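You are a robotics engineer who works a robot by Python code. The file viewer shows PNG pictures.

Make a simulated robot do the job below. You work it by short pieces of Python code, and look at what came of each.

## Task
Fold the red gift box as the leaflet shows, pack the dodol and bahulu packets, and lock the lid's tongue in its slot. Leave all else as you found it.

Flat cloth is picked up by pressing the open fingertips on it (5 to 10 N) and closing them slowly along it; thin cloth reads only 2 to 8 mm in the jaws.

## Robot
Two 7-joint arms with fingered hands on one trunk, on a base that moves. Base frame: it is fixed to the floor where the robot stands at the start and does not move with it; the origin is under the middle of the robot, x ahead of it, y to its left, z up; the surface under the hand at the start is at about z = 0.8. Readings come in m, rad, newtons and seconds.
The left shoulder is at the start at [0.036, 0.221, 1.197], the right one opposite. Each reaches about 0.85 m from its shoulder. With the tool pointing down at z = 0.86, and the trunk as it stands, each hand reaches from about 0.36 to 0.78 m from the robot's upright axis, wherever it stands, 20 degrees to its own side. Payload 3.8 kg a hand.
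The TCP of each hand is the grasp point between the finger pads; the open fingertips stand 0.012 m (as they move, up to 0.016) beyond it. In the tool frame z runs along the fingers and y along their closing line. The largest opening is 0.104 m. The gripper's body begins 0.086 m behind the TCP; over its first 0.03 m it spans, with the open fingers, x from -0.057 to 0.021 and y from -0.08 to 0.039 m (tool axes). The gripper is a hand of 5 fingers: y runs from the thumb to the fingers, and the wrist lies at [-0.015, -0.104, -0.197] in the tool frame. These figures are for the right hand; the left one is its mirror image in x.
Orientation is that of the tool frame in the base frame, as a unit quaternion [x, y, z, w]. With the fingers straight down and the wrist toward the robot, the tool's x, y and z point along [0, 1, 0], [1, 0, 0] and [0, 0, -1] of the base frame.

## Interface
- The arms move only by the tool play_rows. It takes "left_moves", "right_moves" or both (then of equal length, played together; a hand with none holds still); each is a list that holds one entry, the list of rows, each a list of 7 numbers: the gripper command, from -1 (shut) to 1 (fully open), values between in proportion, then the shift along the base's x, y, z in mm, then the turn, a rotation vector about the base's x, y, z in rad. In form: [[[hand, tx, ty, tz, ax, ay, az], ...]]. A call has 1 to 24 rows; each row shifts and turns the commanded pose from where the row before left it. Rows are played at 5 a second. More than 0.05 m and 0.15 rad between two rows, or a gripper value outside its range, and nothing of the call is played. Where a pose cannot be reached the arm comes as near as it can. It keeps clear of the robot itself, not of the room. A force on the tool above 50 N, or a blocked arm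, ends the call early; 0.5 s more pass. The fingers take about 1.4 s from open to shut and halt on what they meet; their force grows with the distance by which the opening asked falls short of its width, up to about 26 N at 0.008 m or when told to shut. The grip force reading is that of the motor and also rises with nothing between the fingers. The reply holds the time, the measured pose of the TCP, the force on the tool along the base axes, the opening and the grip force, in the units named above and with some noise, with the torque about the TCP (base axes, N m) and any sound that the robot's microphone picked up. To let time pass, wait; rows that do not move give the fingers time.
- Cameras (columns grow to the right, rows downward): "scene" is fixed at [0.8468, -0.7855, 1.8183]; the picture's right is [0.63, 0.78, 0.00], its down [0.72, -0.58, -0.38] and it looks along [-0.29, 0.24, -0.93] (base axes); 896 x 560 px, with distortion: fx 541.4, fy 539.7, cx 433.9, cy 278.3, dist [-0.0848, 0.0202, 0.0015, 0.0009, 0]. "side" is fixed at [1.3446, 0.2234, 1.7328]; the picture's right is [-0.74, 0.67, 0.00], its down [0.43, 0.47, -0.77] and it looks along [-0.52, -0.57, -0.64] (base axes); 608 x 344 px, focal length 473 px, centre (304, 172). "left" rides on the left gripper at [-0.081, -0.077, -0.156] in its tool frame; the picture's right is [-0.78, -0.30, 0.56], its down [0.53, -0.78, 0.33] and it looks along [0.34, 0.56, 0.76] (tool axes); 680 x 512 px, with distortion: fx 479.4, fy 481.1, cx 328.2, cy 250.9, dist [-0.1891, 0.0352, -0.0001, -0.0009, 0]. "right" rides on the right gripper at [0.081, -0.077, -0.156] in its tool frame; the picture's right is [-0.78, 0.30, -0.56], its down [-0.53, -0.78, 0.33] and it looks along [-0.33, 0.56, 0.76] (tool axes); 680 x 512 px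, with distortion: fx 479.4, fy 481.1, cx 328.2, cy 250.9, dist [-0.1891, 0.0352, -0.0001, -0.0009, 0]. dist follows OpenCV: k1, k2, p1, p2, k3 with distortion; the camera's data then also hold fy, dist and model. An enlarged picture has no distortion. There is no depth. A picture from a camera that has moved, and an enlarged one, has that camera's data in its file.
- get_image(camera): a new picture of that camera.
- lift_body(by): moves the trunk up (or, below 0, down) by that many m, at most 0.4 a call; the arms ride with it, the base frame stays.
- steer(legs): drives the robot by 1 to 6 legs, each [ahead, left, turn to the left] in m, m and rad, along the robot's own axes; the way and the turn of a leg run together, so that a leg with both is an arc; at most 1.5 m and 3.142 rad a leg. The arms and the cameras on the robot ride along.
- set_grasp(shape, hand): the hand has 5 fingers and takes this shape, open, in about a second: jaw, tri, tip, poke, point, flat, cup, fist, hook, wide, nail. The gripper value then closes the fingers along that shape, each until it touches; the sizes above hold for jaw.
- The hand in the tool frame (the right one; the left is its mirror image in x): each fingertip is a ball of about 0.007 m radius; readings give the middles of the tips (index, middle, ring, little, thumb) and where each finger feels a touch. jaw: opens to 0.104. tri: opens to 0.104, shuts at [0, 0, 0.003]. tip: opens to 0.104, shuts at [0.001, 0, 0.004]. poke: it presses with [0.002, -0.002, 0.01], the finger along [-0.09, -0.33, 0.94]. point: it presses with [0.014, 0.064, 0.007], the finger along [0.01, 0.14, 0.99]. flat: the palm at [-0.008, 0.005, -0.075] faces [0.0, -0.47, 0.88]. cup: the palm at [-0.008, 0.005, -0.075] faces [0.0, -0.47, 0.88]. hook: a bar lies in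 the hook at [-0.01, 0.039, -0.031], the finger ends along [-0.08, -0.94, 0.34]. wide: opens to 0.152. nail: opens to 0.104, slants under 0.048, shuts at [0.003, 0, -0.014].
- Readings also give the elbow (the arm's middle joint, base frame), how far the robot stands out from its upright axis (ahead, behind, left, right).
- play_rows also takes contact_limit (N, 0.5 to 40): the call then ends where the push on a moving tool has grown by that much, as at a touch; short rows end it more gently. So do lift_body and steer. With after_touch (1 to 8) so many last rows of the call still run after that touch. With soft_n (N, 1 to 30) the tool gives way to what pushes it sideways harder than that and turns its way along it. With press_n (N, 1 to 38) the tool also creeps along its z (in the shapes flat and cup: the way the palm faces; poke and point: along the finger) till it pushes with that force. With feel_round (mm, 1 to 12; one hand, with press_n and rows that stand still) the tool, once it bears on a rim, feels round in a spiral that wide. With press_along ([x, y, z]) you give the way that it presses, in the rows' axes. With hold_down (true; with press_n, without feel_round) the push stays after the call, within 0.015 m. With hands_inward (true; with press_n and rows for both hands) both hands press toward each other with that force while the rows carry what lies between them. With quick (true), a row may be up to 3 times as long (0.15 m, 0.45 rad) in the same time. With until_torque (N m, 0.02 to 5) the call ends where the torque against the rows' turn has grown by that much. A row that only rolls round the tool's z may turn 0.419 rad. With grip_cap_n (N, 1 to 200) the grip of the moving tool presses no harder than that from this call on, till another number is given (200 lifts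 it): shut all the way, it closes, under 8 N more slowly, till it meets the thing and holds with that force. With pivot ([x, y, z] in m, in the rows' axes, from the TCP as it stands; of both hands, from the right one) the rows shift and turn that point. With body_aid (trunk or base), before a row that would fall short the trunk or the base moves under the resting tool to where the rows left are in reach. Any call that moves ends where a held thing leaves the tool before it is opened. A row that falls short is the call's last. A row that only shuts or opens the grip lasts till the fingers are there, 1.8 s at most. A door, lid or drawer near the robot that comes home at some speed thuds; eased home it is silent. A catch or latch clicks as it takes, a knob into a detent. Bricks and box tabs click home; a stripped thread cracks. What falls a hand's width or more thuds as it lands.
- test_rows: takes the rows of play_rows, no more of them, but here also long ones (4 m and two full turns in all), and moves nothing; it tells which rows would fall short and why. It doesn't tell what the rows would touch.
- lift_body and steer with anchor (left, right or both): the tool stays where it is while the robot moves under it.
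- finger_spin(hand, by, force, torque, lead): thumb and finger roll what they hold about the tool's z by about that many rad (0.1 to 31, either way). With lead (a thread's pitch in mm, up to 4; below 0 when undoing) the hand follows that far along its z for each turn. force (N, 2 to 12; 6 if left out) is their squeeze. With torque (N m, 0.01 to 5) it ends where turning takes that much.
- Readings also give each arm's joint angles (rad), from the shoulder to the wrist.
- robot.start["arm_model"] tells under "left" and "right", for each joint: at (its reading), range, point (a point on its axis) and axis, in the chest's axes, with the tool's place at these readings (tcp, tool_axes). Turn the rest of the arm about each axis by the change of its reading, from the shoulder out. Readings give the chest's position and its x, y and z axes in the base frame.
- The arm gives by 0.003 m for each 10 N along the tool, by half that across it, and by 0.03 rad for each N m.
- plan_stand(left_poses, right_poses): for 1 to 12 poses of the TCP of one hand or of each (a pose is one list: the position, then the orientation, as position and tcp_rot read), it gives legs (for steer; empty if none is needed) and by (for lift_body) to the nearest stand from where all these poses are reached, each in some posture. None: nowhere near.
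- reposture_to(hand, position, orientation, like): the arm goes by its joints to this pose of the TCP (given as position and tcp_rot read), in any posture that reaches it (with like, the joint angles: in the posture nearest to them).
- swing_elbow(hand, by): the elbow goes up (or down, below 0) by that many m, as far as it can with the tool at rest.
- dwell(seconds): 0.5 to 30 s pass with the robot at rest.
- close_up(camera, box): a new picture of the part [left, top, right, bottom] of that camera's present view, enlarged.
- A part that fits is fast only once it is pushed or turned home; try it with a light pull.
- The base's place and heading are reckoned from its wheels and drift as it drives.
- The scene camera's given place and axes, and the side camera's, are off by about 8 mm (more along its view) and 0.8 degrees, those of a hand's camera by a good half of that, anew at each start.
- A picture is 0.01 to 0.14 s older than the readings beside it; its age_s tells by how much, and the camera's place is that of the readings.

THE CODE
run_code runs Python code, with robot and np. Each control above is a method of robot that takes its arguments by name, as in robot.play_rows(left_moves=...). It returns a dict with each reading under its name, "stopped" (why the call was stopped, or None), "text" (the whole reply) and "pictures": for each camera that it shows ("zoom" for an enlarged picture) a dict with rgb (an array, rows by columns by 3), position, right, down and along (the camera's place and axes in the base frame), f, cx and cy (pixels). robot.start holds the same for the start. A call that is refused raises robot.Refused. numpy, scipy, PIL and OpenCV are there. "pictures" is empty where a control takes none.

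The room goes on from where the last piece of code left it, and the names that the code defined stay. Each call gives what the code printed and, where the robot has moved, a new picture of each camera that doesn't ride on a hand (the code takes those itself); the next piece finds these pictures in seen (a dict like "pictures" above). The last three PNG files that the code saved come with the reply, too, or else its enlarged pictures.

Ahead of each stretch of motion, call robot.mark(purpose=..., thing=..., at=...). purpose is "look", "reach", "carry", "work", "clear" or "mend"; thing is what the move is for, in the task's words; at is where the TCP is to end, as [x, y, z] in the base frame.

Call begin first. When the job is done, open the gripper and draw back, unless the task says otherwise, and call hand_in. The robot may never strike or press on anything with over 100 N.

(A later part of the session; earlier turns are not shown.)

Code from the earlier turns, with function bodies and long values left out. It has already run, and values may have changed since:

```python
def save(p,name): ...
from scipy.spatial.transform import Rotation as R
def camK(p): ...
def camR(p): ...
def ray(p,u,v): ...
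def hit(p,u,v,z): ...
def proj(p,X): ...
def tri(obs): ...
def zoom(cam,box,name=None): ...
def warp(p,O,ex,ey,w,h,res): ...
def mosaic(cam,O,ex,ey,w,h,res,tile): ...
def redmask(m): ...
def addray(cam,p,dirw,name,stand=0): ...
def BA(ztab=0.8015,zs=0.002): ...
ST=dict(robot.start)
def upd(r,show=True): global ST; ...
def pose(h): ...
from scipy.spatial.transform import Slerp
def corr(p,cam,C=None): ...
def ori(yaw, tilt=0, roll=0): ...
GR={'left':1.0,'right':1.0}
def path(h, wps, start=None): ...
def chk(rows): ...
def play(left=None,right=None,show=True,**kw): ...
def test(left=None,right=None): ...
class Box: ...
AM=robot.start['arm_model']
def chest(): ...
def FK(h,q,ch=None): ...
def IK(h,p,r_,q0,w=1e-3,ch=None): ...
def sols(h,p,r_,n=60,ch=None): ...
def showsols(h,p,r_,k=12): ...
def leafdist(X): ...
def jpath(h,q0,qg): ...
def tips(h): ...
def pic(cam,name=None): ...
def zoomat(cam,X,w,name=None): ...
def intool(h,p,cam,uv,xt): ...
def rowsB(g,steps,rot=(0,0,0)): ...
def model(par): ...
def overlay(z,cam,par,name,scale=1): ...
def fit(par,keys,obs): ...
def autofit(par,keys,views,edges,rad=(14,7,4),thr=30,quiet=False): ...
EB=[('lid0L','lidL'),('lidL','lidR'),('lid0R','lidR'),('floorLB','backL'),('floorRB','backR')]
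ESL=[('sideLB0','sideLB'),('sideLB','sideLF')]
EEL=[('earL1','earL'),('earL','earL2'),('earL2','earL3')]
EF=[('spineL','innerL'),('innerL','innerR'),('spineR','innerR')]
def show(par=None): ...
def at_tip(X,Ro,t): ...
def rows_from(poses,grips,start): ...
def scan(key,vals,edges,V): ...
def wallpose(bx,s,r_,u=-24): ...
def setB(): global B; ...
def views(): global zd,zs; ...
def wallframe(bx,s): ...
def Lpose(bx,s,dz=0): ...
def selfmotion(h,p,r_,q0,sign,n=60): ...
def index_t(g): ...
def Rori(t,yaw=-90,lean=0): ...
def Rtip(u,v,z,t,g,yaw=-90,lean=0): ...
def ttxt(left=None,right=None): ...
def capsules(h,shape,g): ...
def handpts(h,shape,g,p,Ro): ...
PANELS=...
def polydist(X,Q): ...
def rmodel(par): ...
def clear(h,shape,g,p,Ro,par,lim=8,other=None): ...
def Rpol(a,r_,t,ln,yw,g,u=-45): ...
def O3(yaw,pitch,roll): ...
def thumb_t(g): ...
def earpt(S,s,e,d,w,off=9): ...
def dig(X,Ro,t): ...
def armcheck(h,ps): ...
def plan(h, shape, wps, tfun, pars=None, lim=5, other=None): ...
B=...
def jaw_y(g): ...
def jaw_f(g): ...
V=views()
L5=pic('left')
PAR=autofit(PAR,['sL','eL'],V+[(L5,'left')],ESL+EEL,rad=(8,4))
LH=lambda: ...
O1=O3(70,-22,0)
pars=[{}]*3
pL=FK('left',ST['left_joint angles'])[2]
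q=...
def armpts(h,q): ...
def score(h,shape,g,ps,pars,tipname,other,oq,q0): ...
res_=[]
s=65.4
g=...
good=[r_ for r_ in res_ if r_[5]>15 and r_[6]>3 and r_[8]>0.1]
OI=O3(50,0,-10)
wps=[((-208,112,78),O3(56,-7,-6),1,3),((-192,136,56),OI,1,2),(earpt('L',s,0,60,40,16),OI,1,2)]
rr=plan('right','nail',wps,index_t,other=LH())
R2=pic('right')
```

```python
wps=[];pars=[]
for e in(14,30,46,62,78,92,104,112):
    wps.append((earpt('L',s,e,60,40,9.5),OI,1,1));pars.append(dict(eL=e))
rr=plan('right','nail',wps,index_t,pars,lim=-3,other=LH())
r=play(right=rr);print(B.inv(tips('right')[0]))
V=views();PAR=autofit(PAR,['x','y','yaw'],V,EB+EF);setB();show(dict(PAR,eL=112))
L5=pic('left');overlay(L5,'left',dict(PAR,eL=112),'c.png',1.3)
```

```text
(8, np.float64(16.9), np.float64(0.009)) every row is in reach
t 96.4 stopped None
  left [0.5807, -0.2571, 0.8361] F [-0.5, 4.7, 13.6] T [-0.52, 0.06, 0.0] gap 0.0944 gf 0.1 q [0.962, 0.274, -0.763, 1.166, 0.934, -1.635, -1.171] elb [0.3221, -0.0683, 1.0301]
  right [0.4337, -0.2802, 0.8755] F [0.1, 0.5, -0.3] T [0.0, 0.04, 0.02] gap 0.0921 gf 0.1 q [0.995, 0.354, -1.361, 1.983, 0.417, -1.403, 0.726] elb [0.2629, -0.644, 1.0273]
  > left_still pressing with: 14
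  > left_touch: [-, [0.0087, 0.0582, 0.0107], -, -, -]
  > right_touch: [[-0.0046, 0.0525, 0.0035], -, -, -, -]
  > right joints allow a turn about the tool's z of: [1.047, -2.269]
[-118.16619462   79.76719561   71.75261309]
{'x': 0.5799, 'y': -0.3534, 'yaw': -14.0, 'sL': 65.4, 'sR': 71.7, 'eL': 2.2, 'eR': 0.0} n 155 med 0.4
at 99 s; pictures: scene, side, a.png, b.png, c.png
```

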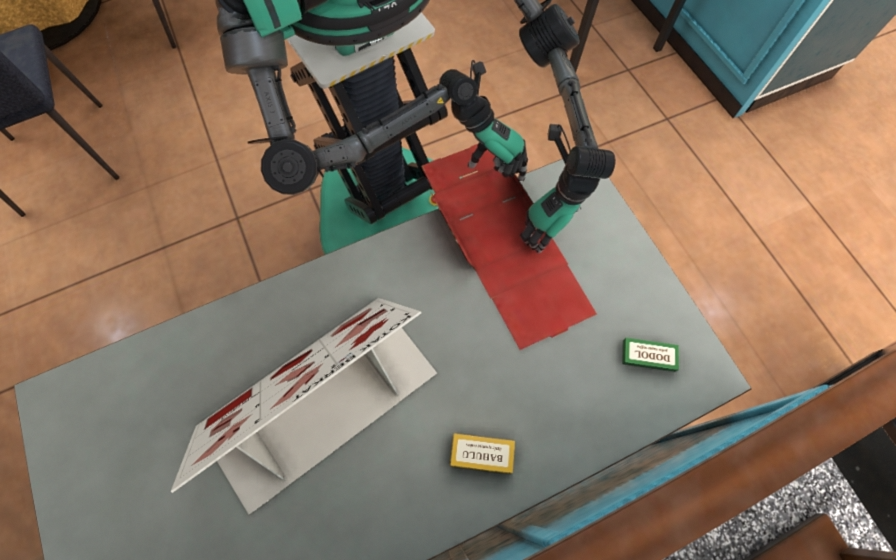

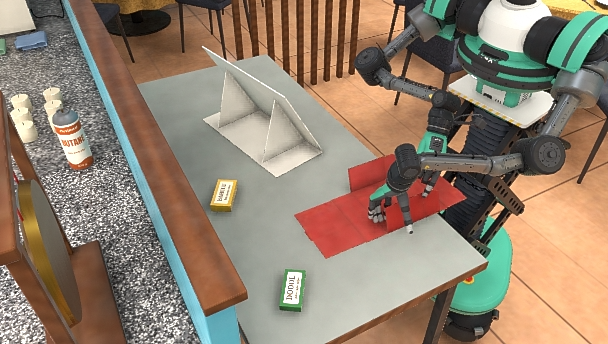

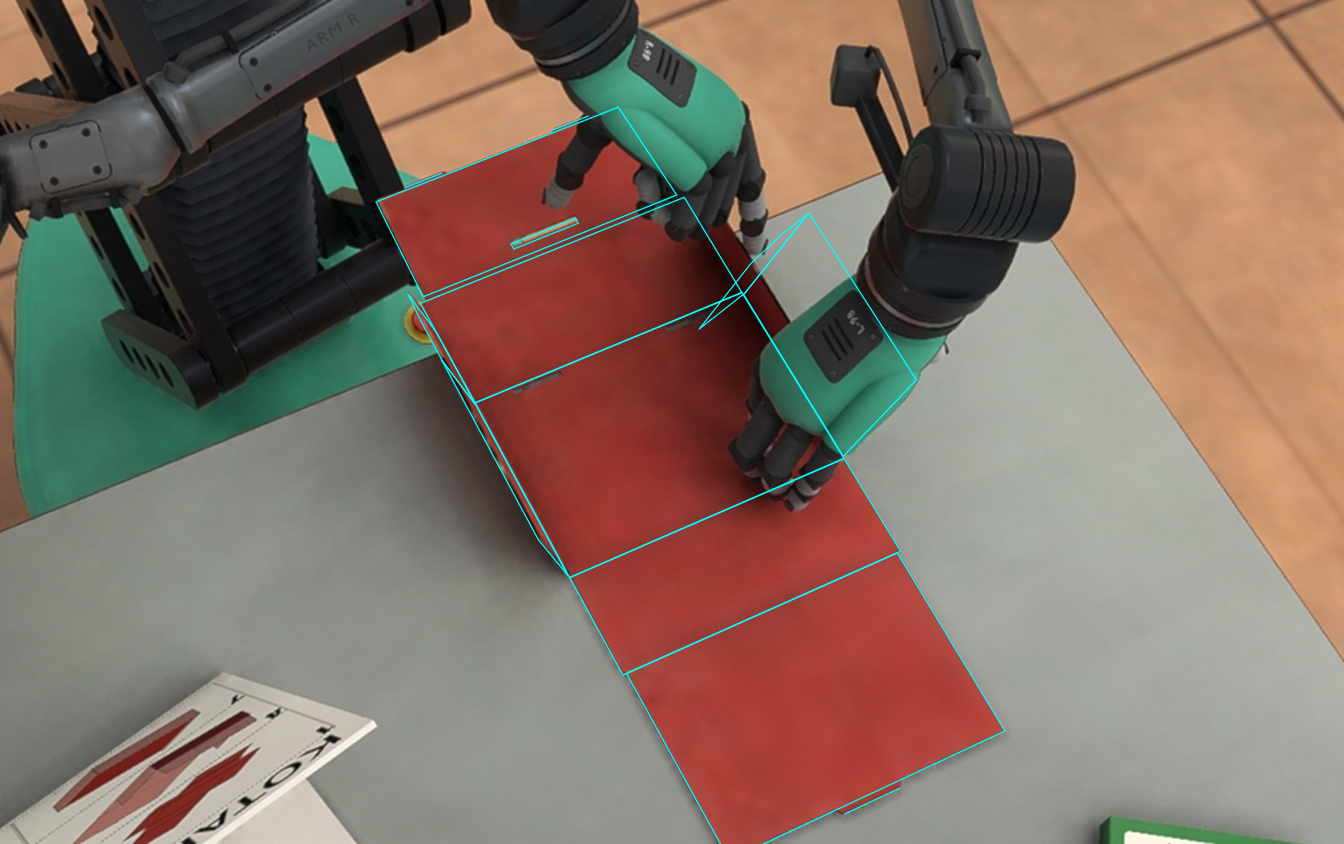

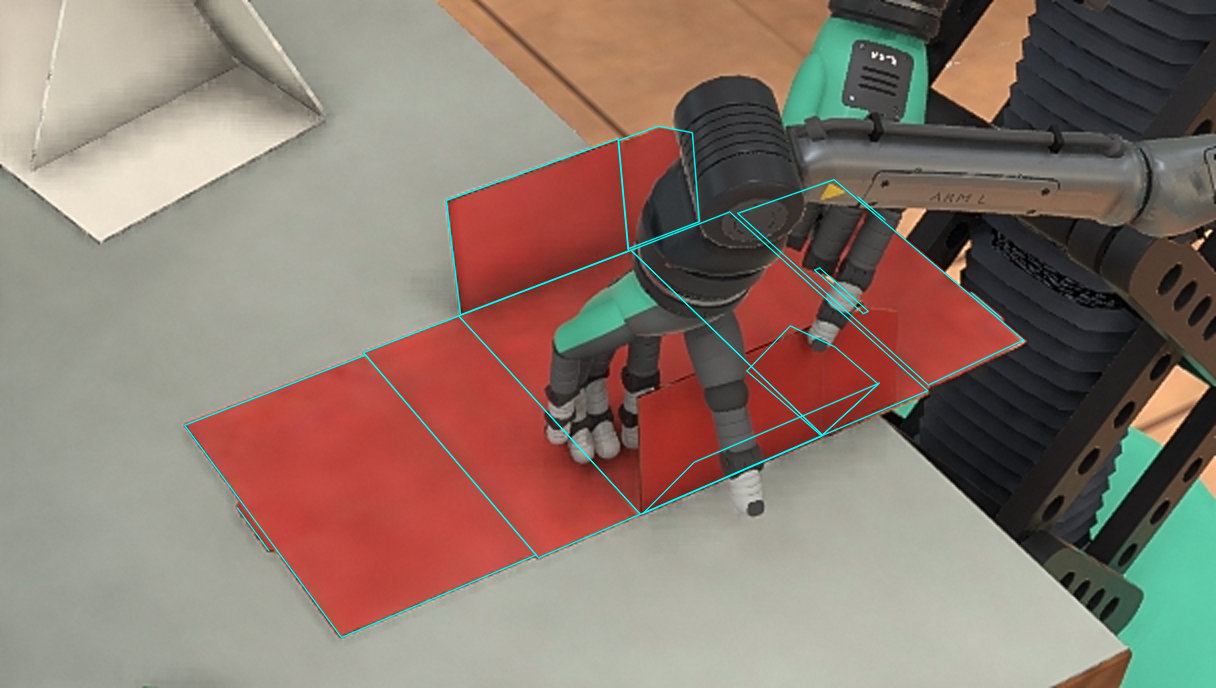

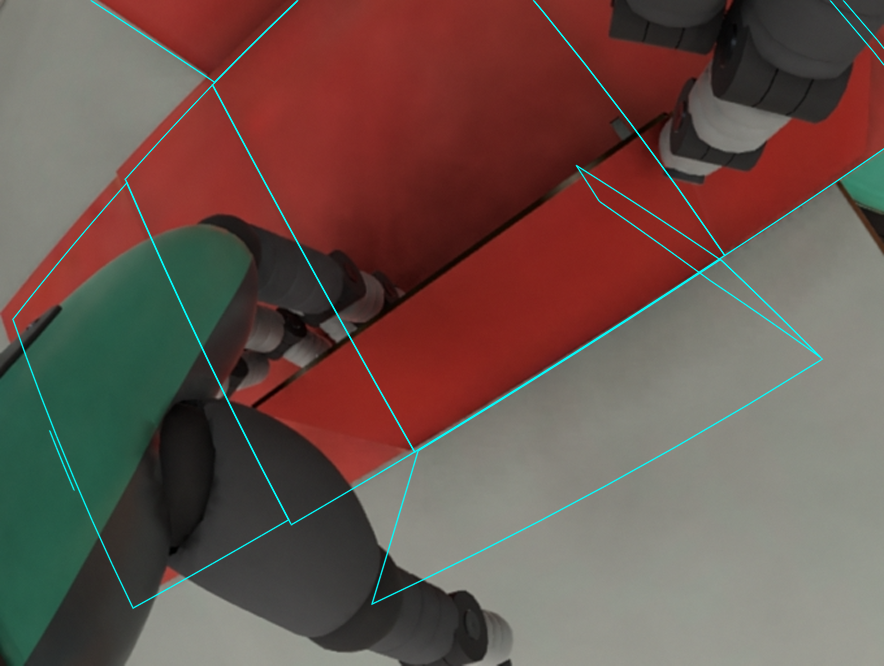

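```python
eu,ev=B.ax();PAR.update(sL=68,eL=2)
def search(S,s,cands,d=22,w=43,es=(0,55,108),extra={}):
    out=[]
    for g,yw,pt,ro in cands:
        Ro=O3(yw,pt,ro);ps=[dig(earpt(S,s,e,d,w,9),Ro,thumb_t(g)) for e in es]
        sc=score('right','nail',g,ps,[dict(extra,**{'e'+S:e,'s'+S:s}) for e in es],['thb0'],LH(),ST['left_joint angles'],ST['right_joint angles'])
        out.append((g,yw,pt,ro,*[round(float(a),2) for a in sc]))
    return sorted(out,key=lambda a:-(min(a[4],40)+3*min(a[5],8)+6*min(a[6],0.5)+60*min(a[7],0.3)))
import itertools
for r_ in search('L',68,itertools.product((1,0.4),(-50,-35,-20,-5),(35,48,60),(-15,0,15,30)))[:10]: print(r_)
print()
for r_ in search('R',72,itertools.product((1,),(-50,-35,-20,-5),(15,30,45),(30,45,60)),extra=dict(eL=50))[:8]: print(r_)
```

```text
(0.4, -35, 60, 30, 35.47, 6.6, 0.25, 0.14)
(0.4, -50, 48, 30, 38.78, 8.98, 0.25, -0.04)
(0.4, -20, 60, 15, 29.74, 5.69, 0.25, 0.16)
(0.4, -20, 60, 30, 29.75, 2.88, 0.22, 0.36)
(0.4, -5, 60, 0, 28.31, 4.93, 0.25, 0.18)
(0.4, -35, 48, 30, 24.82, 5.62, 0.25, 0.18)
(0.4, -5, 60, 15, 28.39, 2.01, -0.25, 0.37)
(0.4, -35, 48, 15, 25.07, 7.81, 0.25, -0.0)
(0.4, -35, 35, 30, 20.72, 3.71, 0.25, 0.22)
(0.4, -50, 35, 30, 21.46, 6.84, 0.25, 0.0)

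(1, -5, 45, 30, 86.44, 4.73, 0.25, 0.35)
(1, -20, 45, 45, 99.0, 3.92, 0.25, 0.42)
(1, -35, 45, 45, 99.0, 3.82, 0.25, 0.46)
(1, -50, 15, 60, 99.0, 2.26, 0.25, 0.31)
(1, -20, 45, 30, 99.0, 1.75, 0.25, 0.38)
(1, -5, 45, 45, 86.25, 1.74, 0.25, 0.43)
(1, -20, 30, 30, 99.0, 0.35, 0.25, 0.29)
(1, -50, 45, 60, 99.0, 0.14, 0.25, 0.41)
at 99 s; pictures: none, as the robot has not moved
```

```python
import inspect
V=views(); show(dict(PAR,sL=105))
pr=pic('right','c.png')
print(B.inv(pose('right')[0]) if hasattr(B,'inv') else dir(B))
print(PANELS)
```

```text
[-156.99061557   38.73192522   74.        ]
{'sideL': ['sideLB0', 'sideLB', 'sideLF', 'sideLF0'], 'sideR': ['sideRB0', 'sideRB', 'sideRF', 'sideRF0'], 'earL': ['earL0', 'earL1', 'earL', 'earL2', 'earL3'], 'earR': ['earR0', 'earR1', 'earR', 'earR2', 'earR3'], 'front': ['floorLF', 'frontL', 'frontR', 'floorRF'], 'inner': ['spineL', 'innerL', 'innerR', 'spineR'], 'back': ['floorLB', 'backL', 'backR', 'floorRB'], 'lid': ['lid0L', 'lidL', 'lidR', 'lid0R']}
at 103 s; pictures: a.png, b.png, c.png
```

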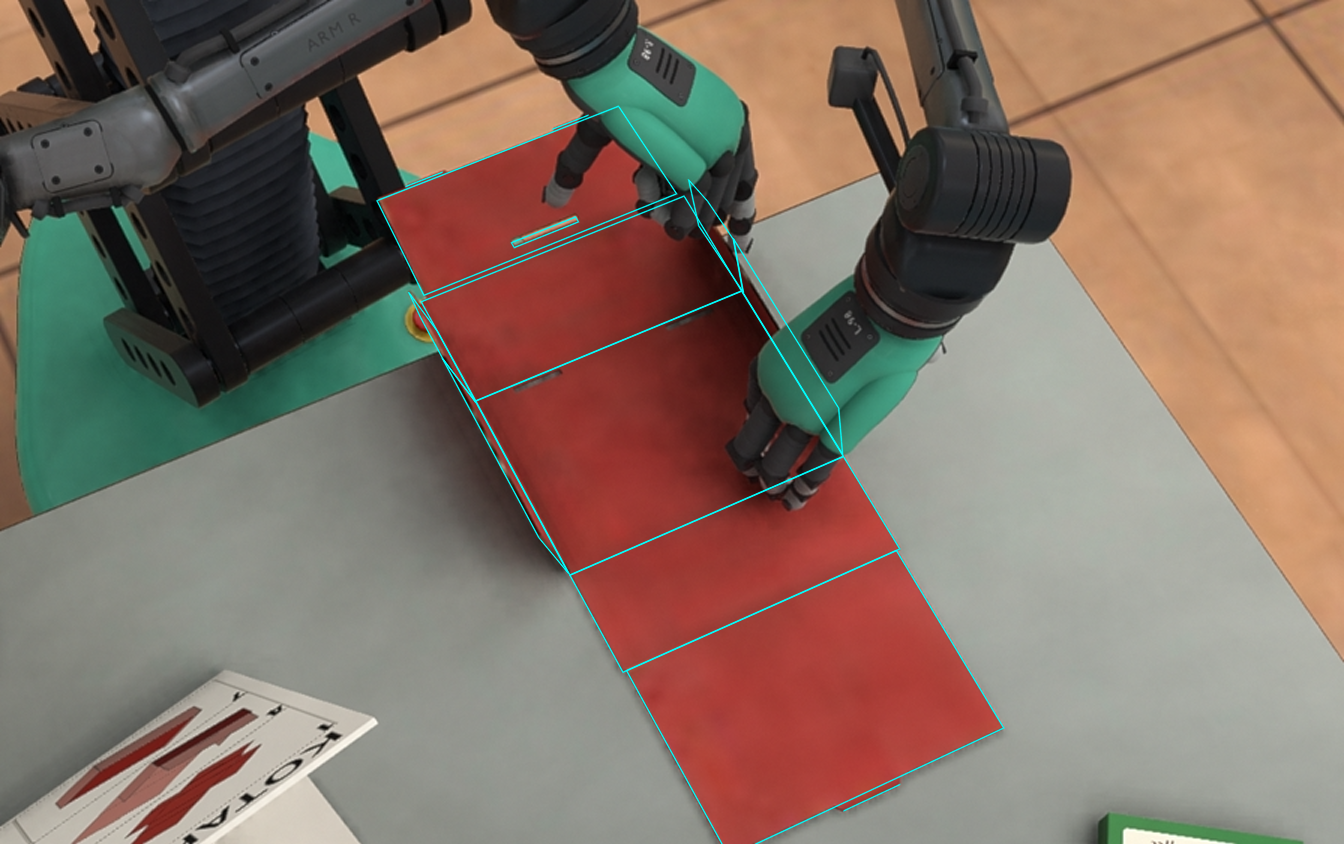

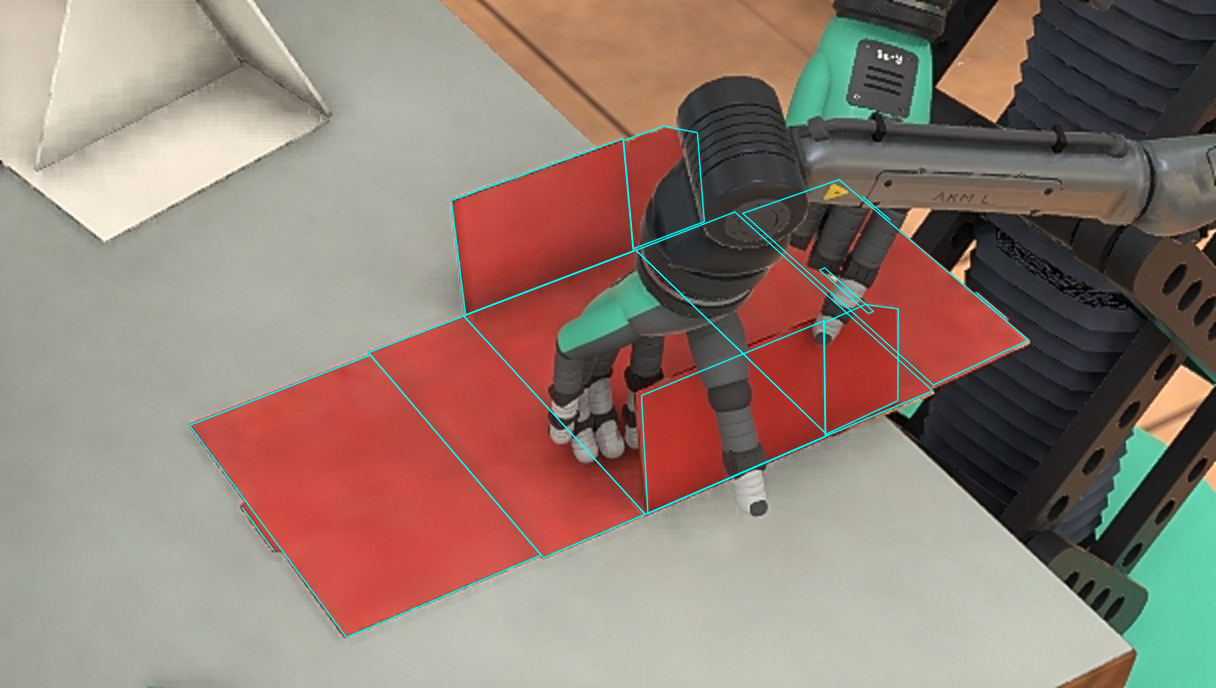

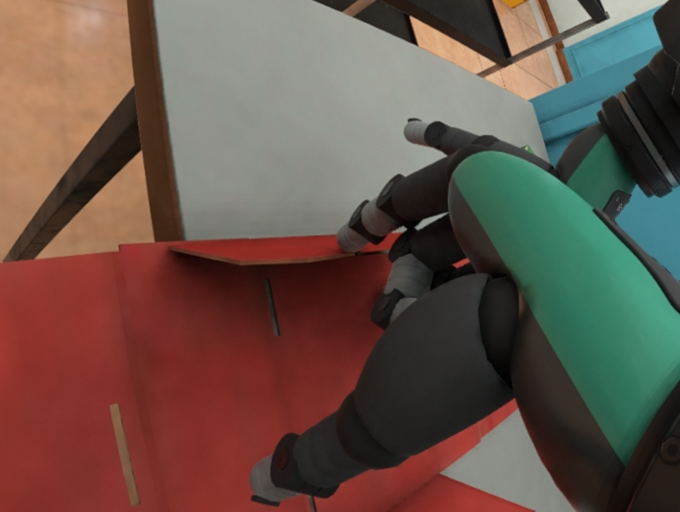

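```python
print(np.round([B.inv(t) for t in tips('right')],0))
print(search('L',68,[(0.4,-35,60,30),(0.4,-35,48,30),(0.4,-20,60,15),(0.4,-20,55,25),(0.4,-10,55,15),(0.4,-10,60,30),(0.4,0,55,15),(0.4,10,55,15),(0.4,-20,48,30),(0.4,-27,54,25)]))
for e in (0,30,55,80,108): print(e,earpt('L',68,e,22,43,9).round(0))
```

```text
[[-118.   82.   72.]
 [-158.   35.  122.]
 [-150.   24.  133.]
 [-144.   17.  142.]
 [-196.   -7.   73.]]
[(0.4, -35, 60, 30, 35.47, 6.6, 0.25, 0.14), (0.4, -20, 60, 15, 29.74, 5.69, 0.25, 0.16), (0.4, -27, 54, 25, 24.85, 5.13, 0.25, 0.22), (0.4, -35, 48, 30, 24.82, 5.62, 0.25, 0.18), (0.4, -20, 55, 25, 23.37, 3.54, 0.25, 0.31), (0.4, -10, 55, 15, 21.79, 2.92, 0.11, 0.33), (0.4, -20, 48, 30, 15.23, 2.2, -0.28, 0.39), (0.4, -10, 60, 30, 28.42, 0.37, -1.63, 0.47), (0.4, 0, 55, 15, 23.13, 0.59, -1.75, 0.45), (0.4, 10, 55, 15, 27.14, -1.57, -4.13, 0.55)]
0 [-168.  108.   17.]
30 [-166.   87.   26.]
55 [-157.   72.   32.]
80 [-141.   62.   36.]
108 [-120.   59.   37.]
at 103 s; pictures: none, as the robot has not moved
```

```python
PAR['sL']=105
RE=O3(-35,60,30)
wps=[((-205,2,103),O3(40,12,-3),0.95,3),((-207,70,75),O3(0,38,15),0.65,6),((-198,118,30),O3(-30,56,28),0.42,5),(earpt('L',68,0,22,43,15),RE,0.4,3)]
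rowsA=plan('right','nail',wps,thumb_t,pars=[dict(sL=80),dict(sL=68),dict(sL=68),dict(sL=68)],lim=8,other=LH())
```

```text
row 17 thb0-earL:8
(17, np.float64(19.8), np.float64(0.128)) right hand would fall short: row 16 (row 16: the arm would meet the robot's body; short by 0.011 m and 0.035 rad; the last pose is in reach with the trunk moved by -0.05 
None (h, ps)
at 105 s; pictures: scene, side
```

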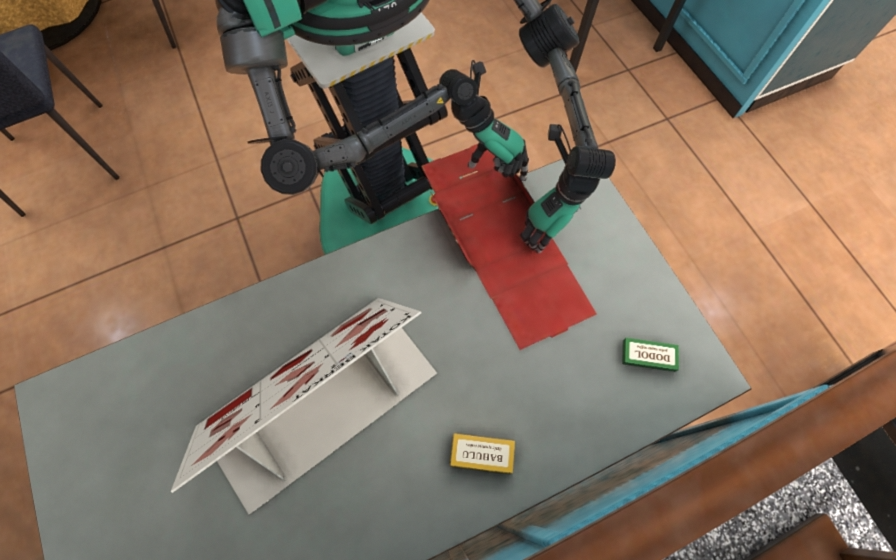

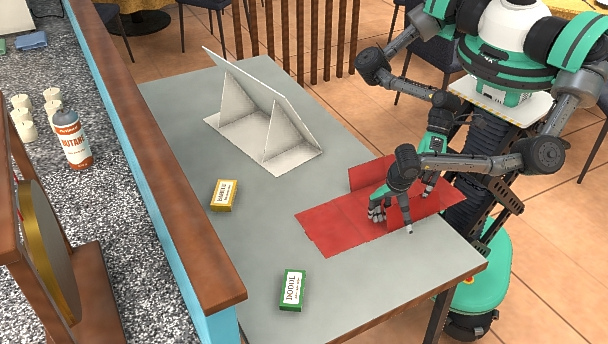

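```python
def earpath(g,yw,pt,ro,d=22,w=43,s=68):
    RE=O3(yw,pt,ro)
    mid=Slerp([0,1],R.concatenate([O3(40,12,-3),RE]))
    wps=[((-205,2,103),mid(0),0.95,2),((-207,70,75),mid(0.55),0.65,4),((-198,118,30),mid(0.95),g,4),(earpt('L',s,0,d,w,15),RE,g,2)]
    wps+=[(earpt('L',s,e,d,w,9),RE,g,1) for e in (0,20,40,60,80,100,108)]
    return path('right',[(at_tip(B(*X),Ro,thumb_t(g_)),Ro,g_,n) for X,Ro,g_,n in wps])
for c in [(0.4,-35,60,30),(0.4,-35,48,30),(0.4,-20,60,15),(0.4,-27,54,25),(0.4,-20,55,25),(0.4,-10,55,15),(0.4,-20,48,15),(0.4,-35,45,40)]:
    print(c,robot.test_rows(right_moves=[earpath(*c)])['text'].split('\n')[0][:400])
```

```text
(0.4, -35, 60, 30) right hand would fall short: row 11, 12 (row 11: the arm would meet the robot's body; short by 0.009 m and 0.017 rad; another posture of the arm reaches the last pose; with body_aid the robot looks for a place from which the rows are in reach)
(0.4, -35, 48, 30) every row is in reach
(0.4, -20, 60, 15) every row is in reach
(0.4, -27, 54, 25) every row is in reach
(0.4, -20, 55, 25) every row is in reach
(0.4, -10, 55, 15) every row is in reach
(0.4, -20, 48, 15) every row is in reach
(0.4, -35, 45, 40) every row is in reach
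at 107 s; pictures: scene, side
```

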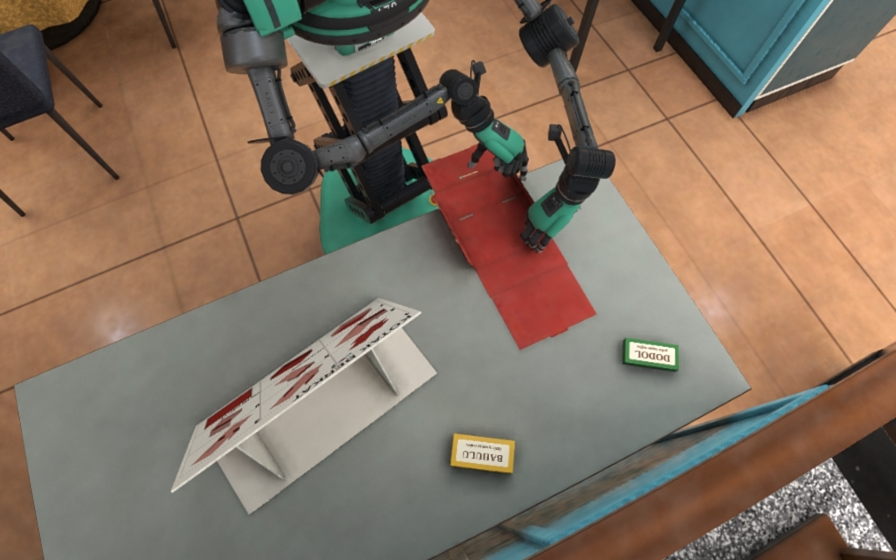

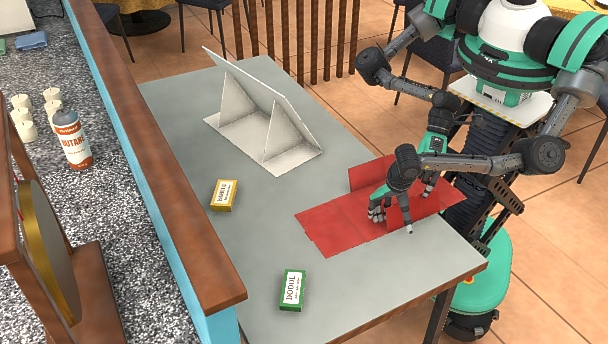

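```python
RE=O3(-21,59,16)
wps=[((-205,2,103),O3(40,12,-3),0.95,3),((-207,70,75),O3(6,38,8),0.65,5),((-198,120,30),O3(-18,56,15),0.42,4),(earpt('L',64,0,22,43,17),RE,0.4,3)]
rowsA=plan('right','nail',wps,thumb_t,pars=[dict(sL=80),dict(sL=62),dict(sL=62),dict(sL=62)],lim=8,other=LH())
if 'every row' in ttxt(right=rowsA) and chk(rowsA)[2]<=0.15:
    robot.mark(purpose='reach',thing='left ear of the gift box',at=list(at_tip(B(*wps[-1][0]),RE,thumb_t(0.4))))
    r=play(right=rowsA)
    print(np.round([B.inv(t) for t in tips('right')],0))
    V=views(); PAR['sL']=65; show(); pr=pic('right','c.png')
```

```text
row 15 thb0-table:8
(15, np.float64(20.2), np.float64(0.14)) every row is in reach
t 113.4 stopped None
  left [0.5792, -0.2601, 0.8357] F [0.4, 3.7, 13.7] T [-0.57, 0.03, -0.03] gap 0.094 gf 0.1 q [0.96, 0.271, -0.763, 1.162, 0.934, -1.632, -1.171] elb [0.3263, -0.0704, 1.0316]
  right [0.4621, -0.2152, 0.8498] F [-0.4, 0.6, -0.6] T [-0.02, -0.03, -0.01] gap 0.0726 gf 0.0 q [0.733, -0.276, -1.803, 1.08, -0.862, -1.913, 1.993] elb [0.2116, -0.4561, 0.9773]
  > left_still pressing with: 14
  > left_touch: [-, [0.0084, 0.0566, 0.0107], -, -, -]
  > right hand out of reach, approached as far as the arm can: row 15 (row 15: the arm would meet the robot's body; short by 0.005 m and 0.0 rad)
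  > right joints allow a turn about the tool's z of: [0.0, -3.316]
[[-120.  100.   84.]
 [-189.  102.   67.]
 [-200.   88.   66.]
 [-207.   77.   67.]
 [-164.  116.    8.]]
at 113 s; pictures: scene, side, a.png, b.png, c.png
```

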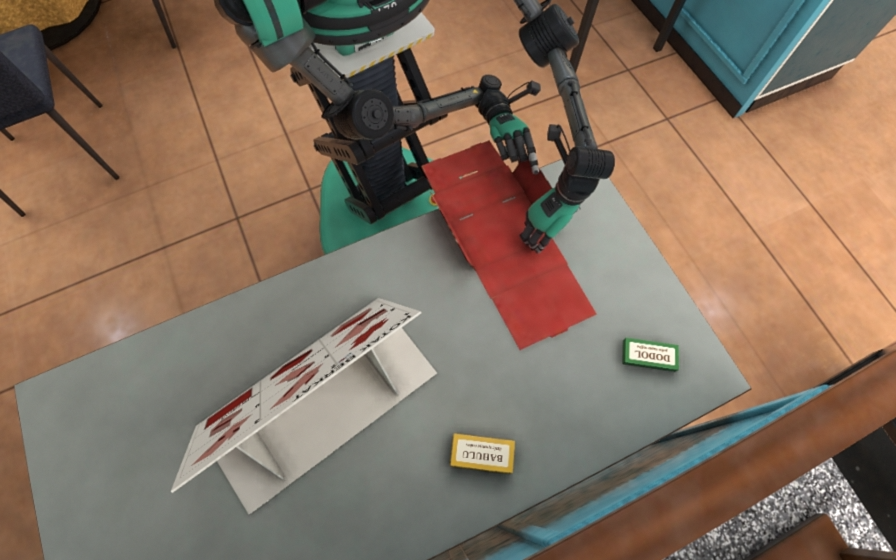

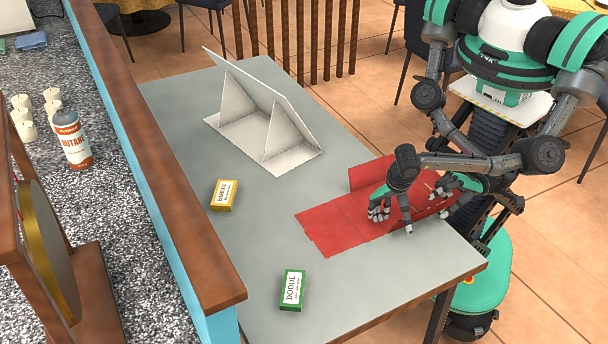

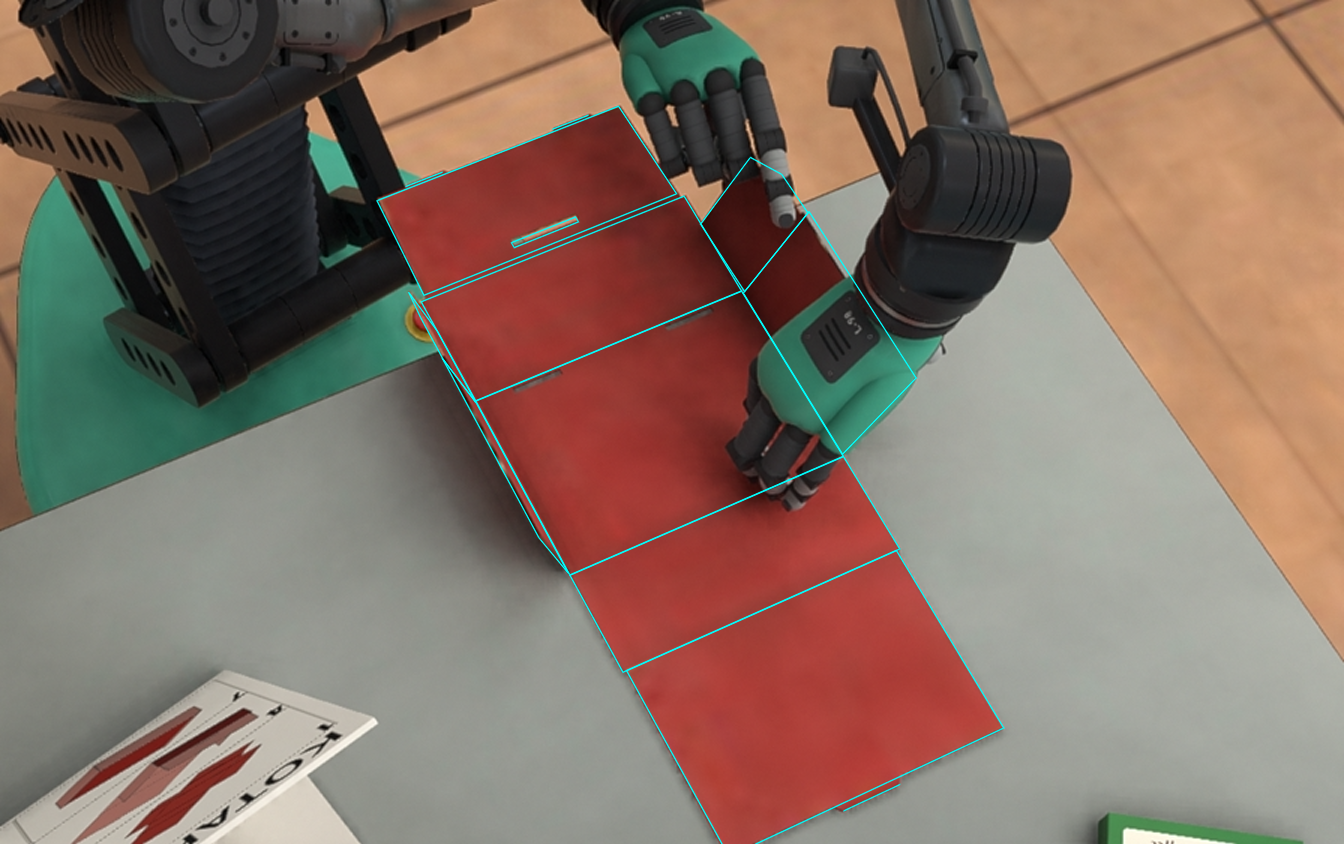

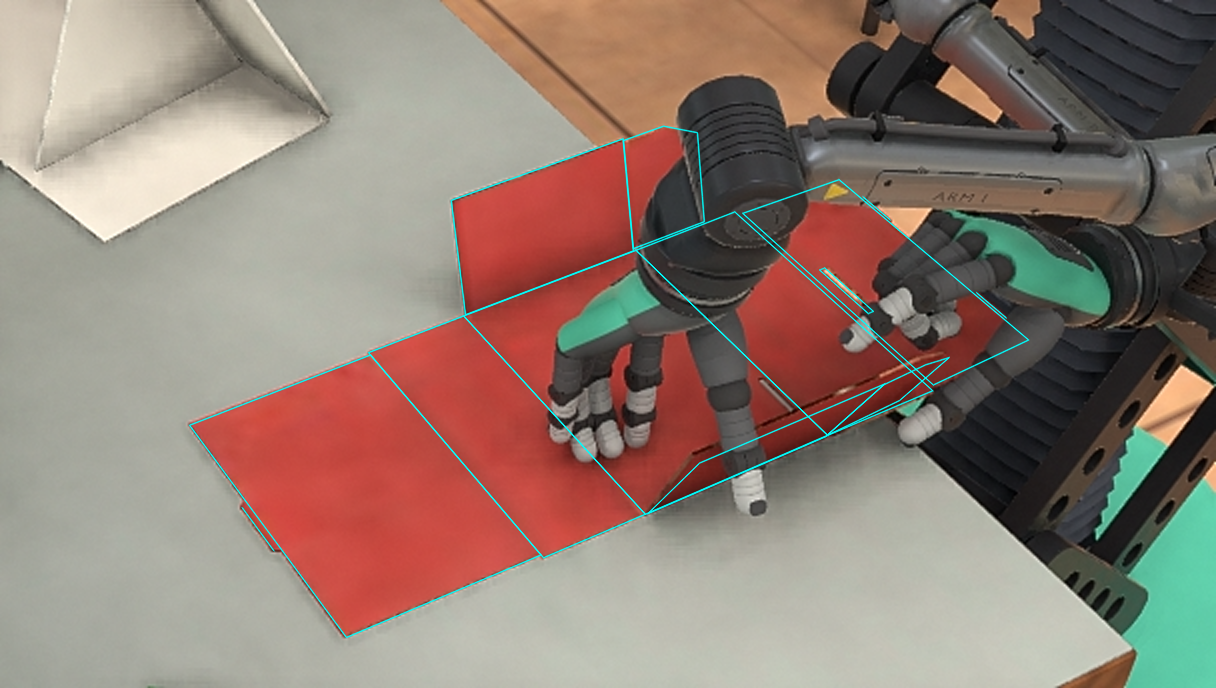

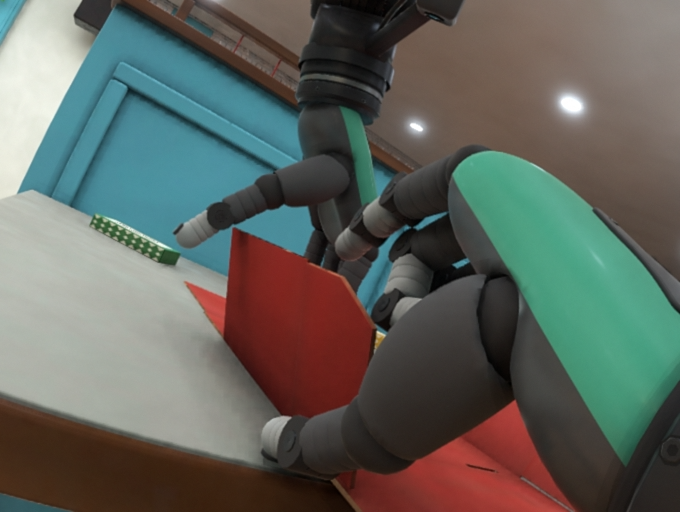

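```python
PAR['sL']=70
es=[(0,70),(15,72),(30,73),(45,74),(60,75),(75,75),(90,75),(102,74),(112,73)]
wps=[(earpt('L',s,e,22,43,9),RE,0.4,1) for e,s in es]
rows=plan('right','nail',wps,thumb_t,pars=[dict(sL=s,eL=e) for e,s in es],lim=5,other=LH())
if 'every row' in ttxt(right=rows):
    robot.mark(purpose='work',thing='left ear of the gift box',at=list(at_tip(B(*wps[-1][0]),RE,thumb_t(0.4))))
    r=play(right=rows)
    print(np.round([B.inv(t) for t in tips('right')],0))
    V=views(); show(dict(PAR,sL=73,eL=112)); pr=pic('right','c.png')
```

```text
row 1 thb0-earL:0
 row 2 thb0-earL:0
 row 3 thb0-earL:0
 row 4 thb0-earL:0
 row 5 thb0-earL:0
 row 6 thb0-earL:0
 row 7 thb0-earL:0
 row 8 thb0-earL:0
 row 9 thb0-earL:0
(9, np.float64(12.2), np.float64(0.003)) every row is in reach
t 115.7 stopped None
  left [0.5793, -0.2597, 0.836] F [0.0, 2.4, 15.0] T [-0.59, 0.06, -0.01] gap 0.0943 gf 0.0 q [0.96, 0.274, -0.761, 1.169, 0.935, -1.634, -1.169] elb [0.323, -0.0702, 1.0302]
  right [0.5004, -0.2869, 0.8704] F [-0.1, -0.2, -0.1] T [0.02, 0.05, 0.06] gap 0.0721 gf 0.0 q [0.675, -0.009, -1.573, 1.365, -1.07, -1.777, 1.862] elb [0.2045, -0.5308, 0.954]
  > left_still pressing with: 14
  > left_touch: [-, [0.008, 0.0574, 0.0116], -, -, -]
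  > right_touch: [-, -, -, -, [0.0034, -0.0477, 0.0114]]
  > right joints allow a turn about the tool's z of: [0.524, -3.84]
[[ -65.   39.  105.]
 [-134.   41.   87.]
 [-145.   27.   87.]
 [-152.   17.   87.]
 [-110.   55.   30.]]
at 116 s; pictures: scene, side, a.png, b.png, c.png
```

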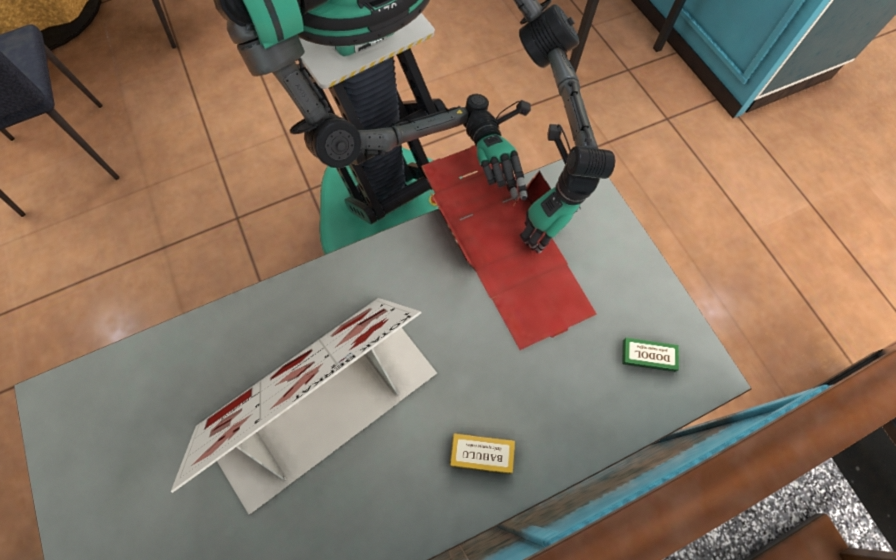

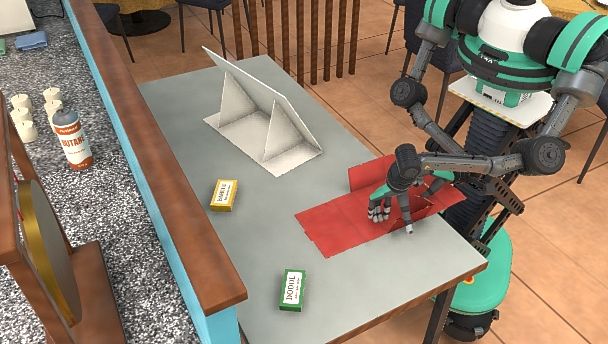

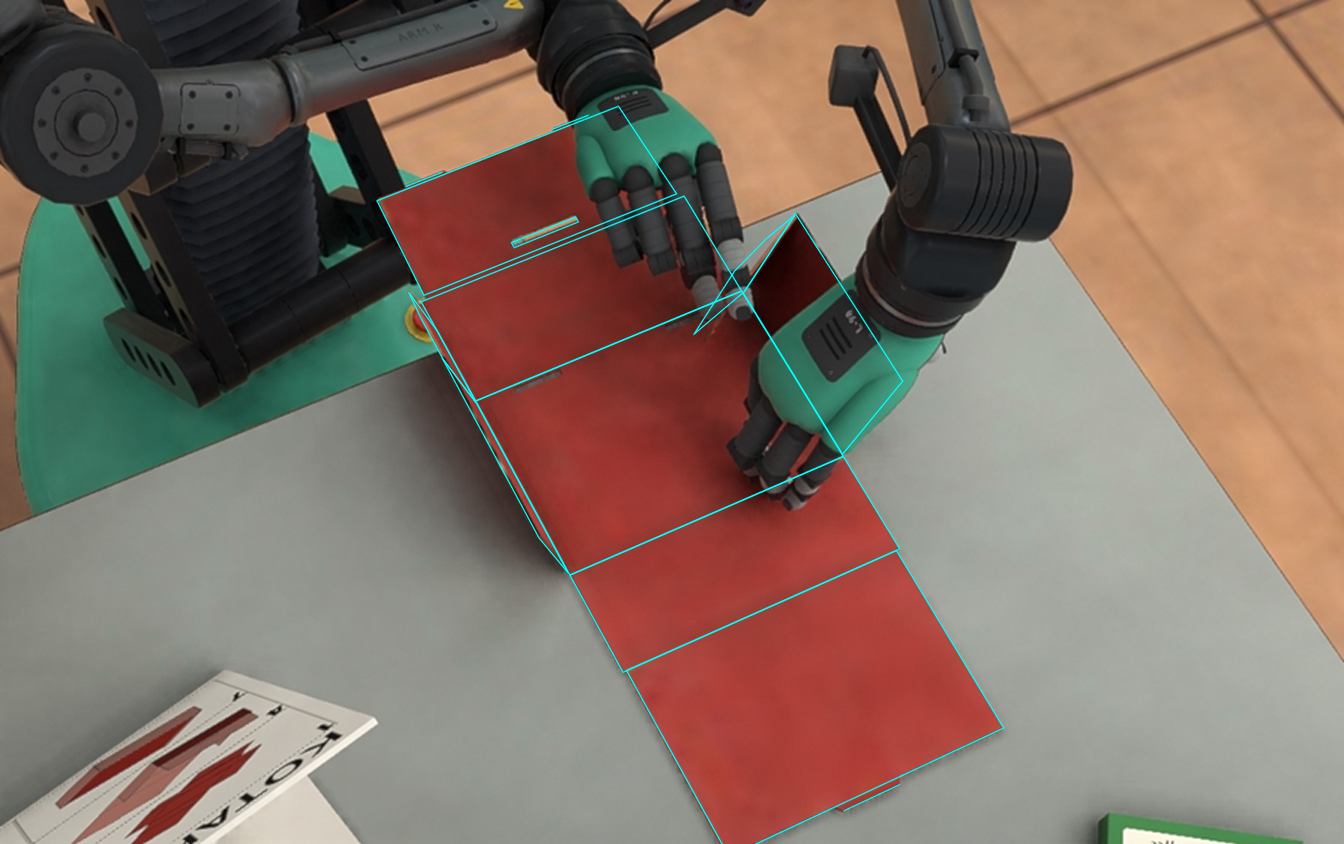

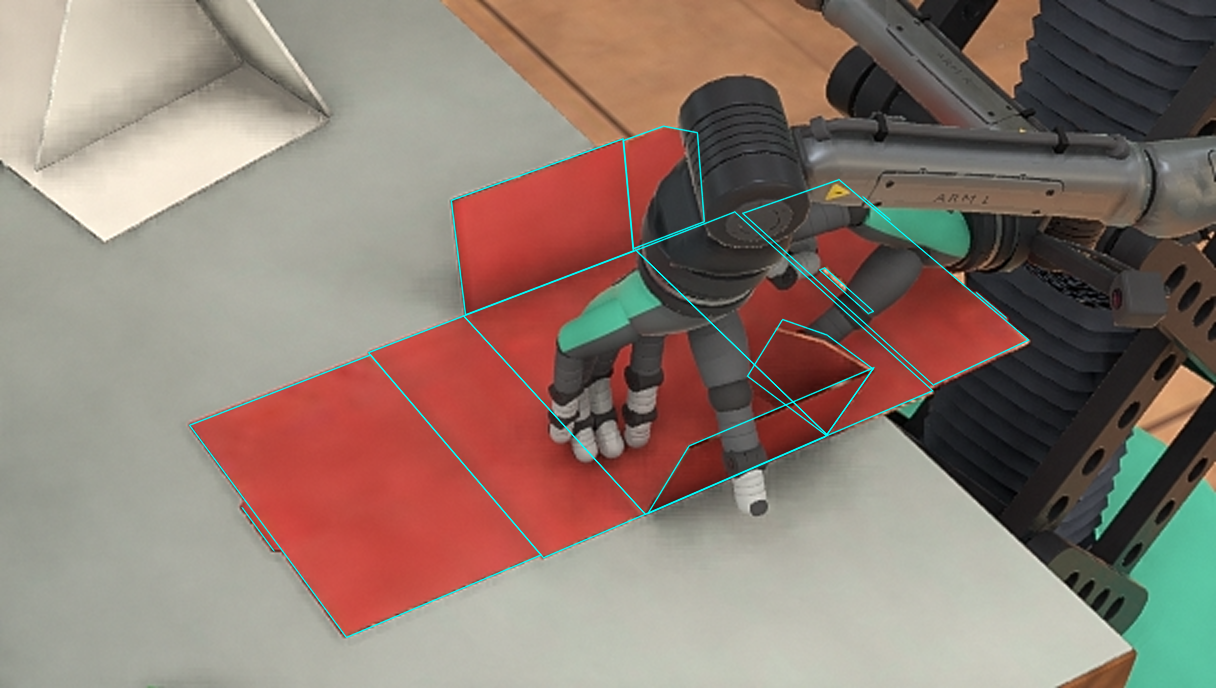

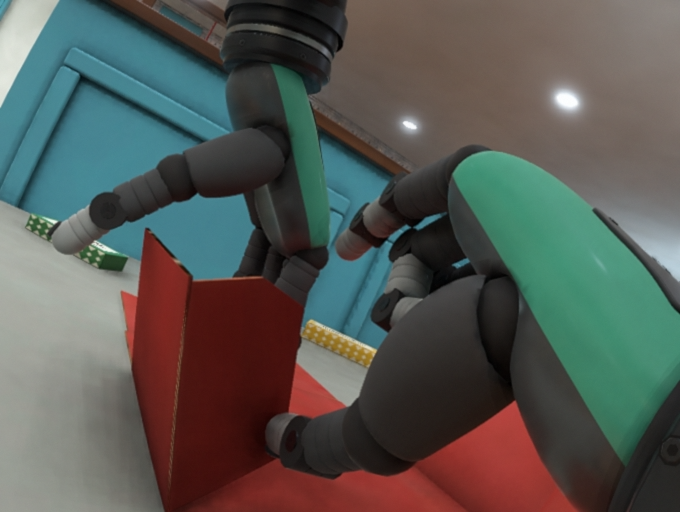

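```python
PAR.update(sL=73,eL=117)
print(search('R',72,[(g,yw,pt,ro) for g in (0.4,1) for yw in (-35,-20,-5,10) for pt in (45,58) for ro in (15,30,45)],extra=dict(eL=58),es=(0,55,115))[:12])
```

```text
[(1, -20, 58, 45, 99.0, 7.94, 0.25, 0.47), (1, 10, 58, 30, 73.87, 7.81, 0.25, 0.46), (1, -5, 58, 45, 88.62, 7.78, 0.25, 0.37), (1, -5, 58, 30, 88.78, 6.64, 0.25, 0.43), (1, 10, 58, 15, 74.03, 5.48, 0.25, 0.41), (1, -5, 45, 30, 83.9, 4.73, 0.25, 0.35), (1, 10, 45, 30, 62.77, 4.59, 0.25, 0.37), (1, -35, 45, 45, 99.0, 3.58, 0.25, 0.33), (1, -20, 58, 30, 99.0, 3.57, 0.25, 0.31), (1, -20, 45, 45, 99.0, 3.56, 0.25, 0.42), (1, -35, 58, 45, 99.0, 4.79, 0.25, 0.23), (1, 10, 45, 15, 62.97, 2.63, 0.25, 0.31)]
at 116 s; pictures: none, as the robot has not moved
```

```python
RE2=O3(-20,56,45)
wps=[((-145,58,32),RE,0.4,3),((-182,40,36),O3(-21,58,22),0.55,3),((-204,-50,36),O3(-20,57,38),0.9,4),((-198,-112,26),RE2,1,3),(earpt('R',72,0,22,43,14),RE2,1,2)]
rows=plan('right','nail',wps,thumb_t,pars=[dict(eL=75),dict(eL=55),dict(eL=55),dict(eL=55),dict(eL=55)],lim=8,other=LH())
```

```text
row 1 thb0-earL:1
 row 2 thb0-earL:1
 row 3 thb0-earL:0
 row 4 thb0-earL:5
 row 15 thb0-earR:5
(15, np.float64(28.2), np.float64(0.074)) every row is in reach
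at 116 s; pictures: scene, side
```

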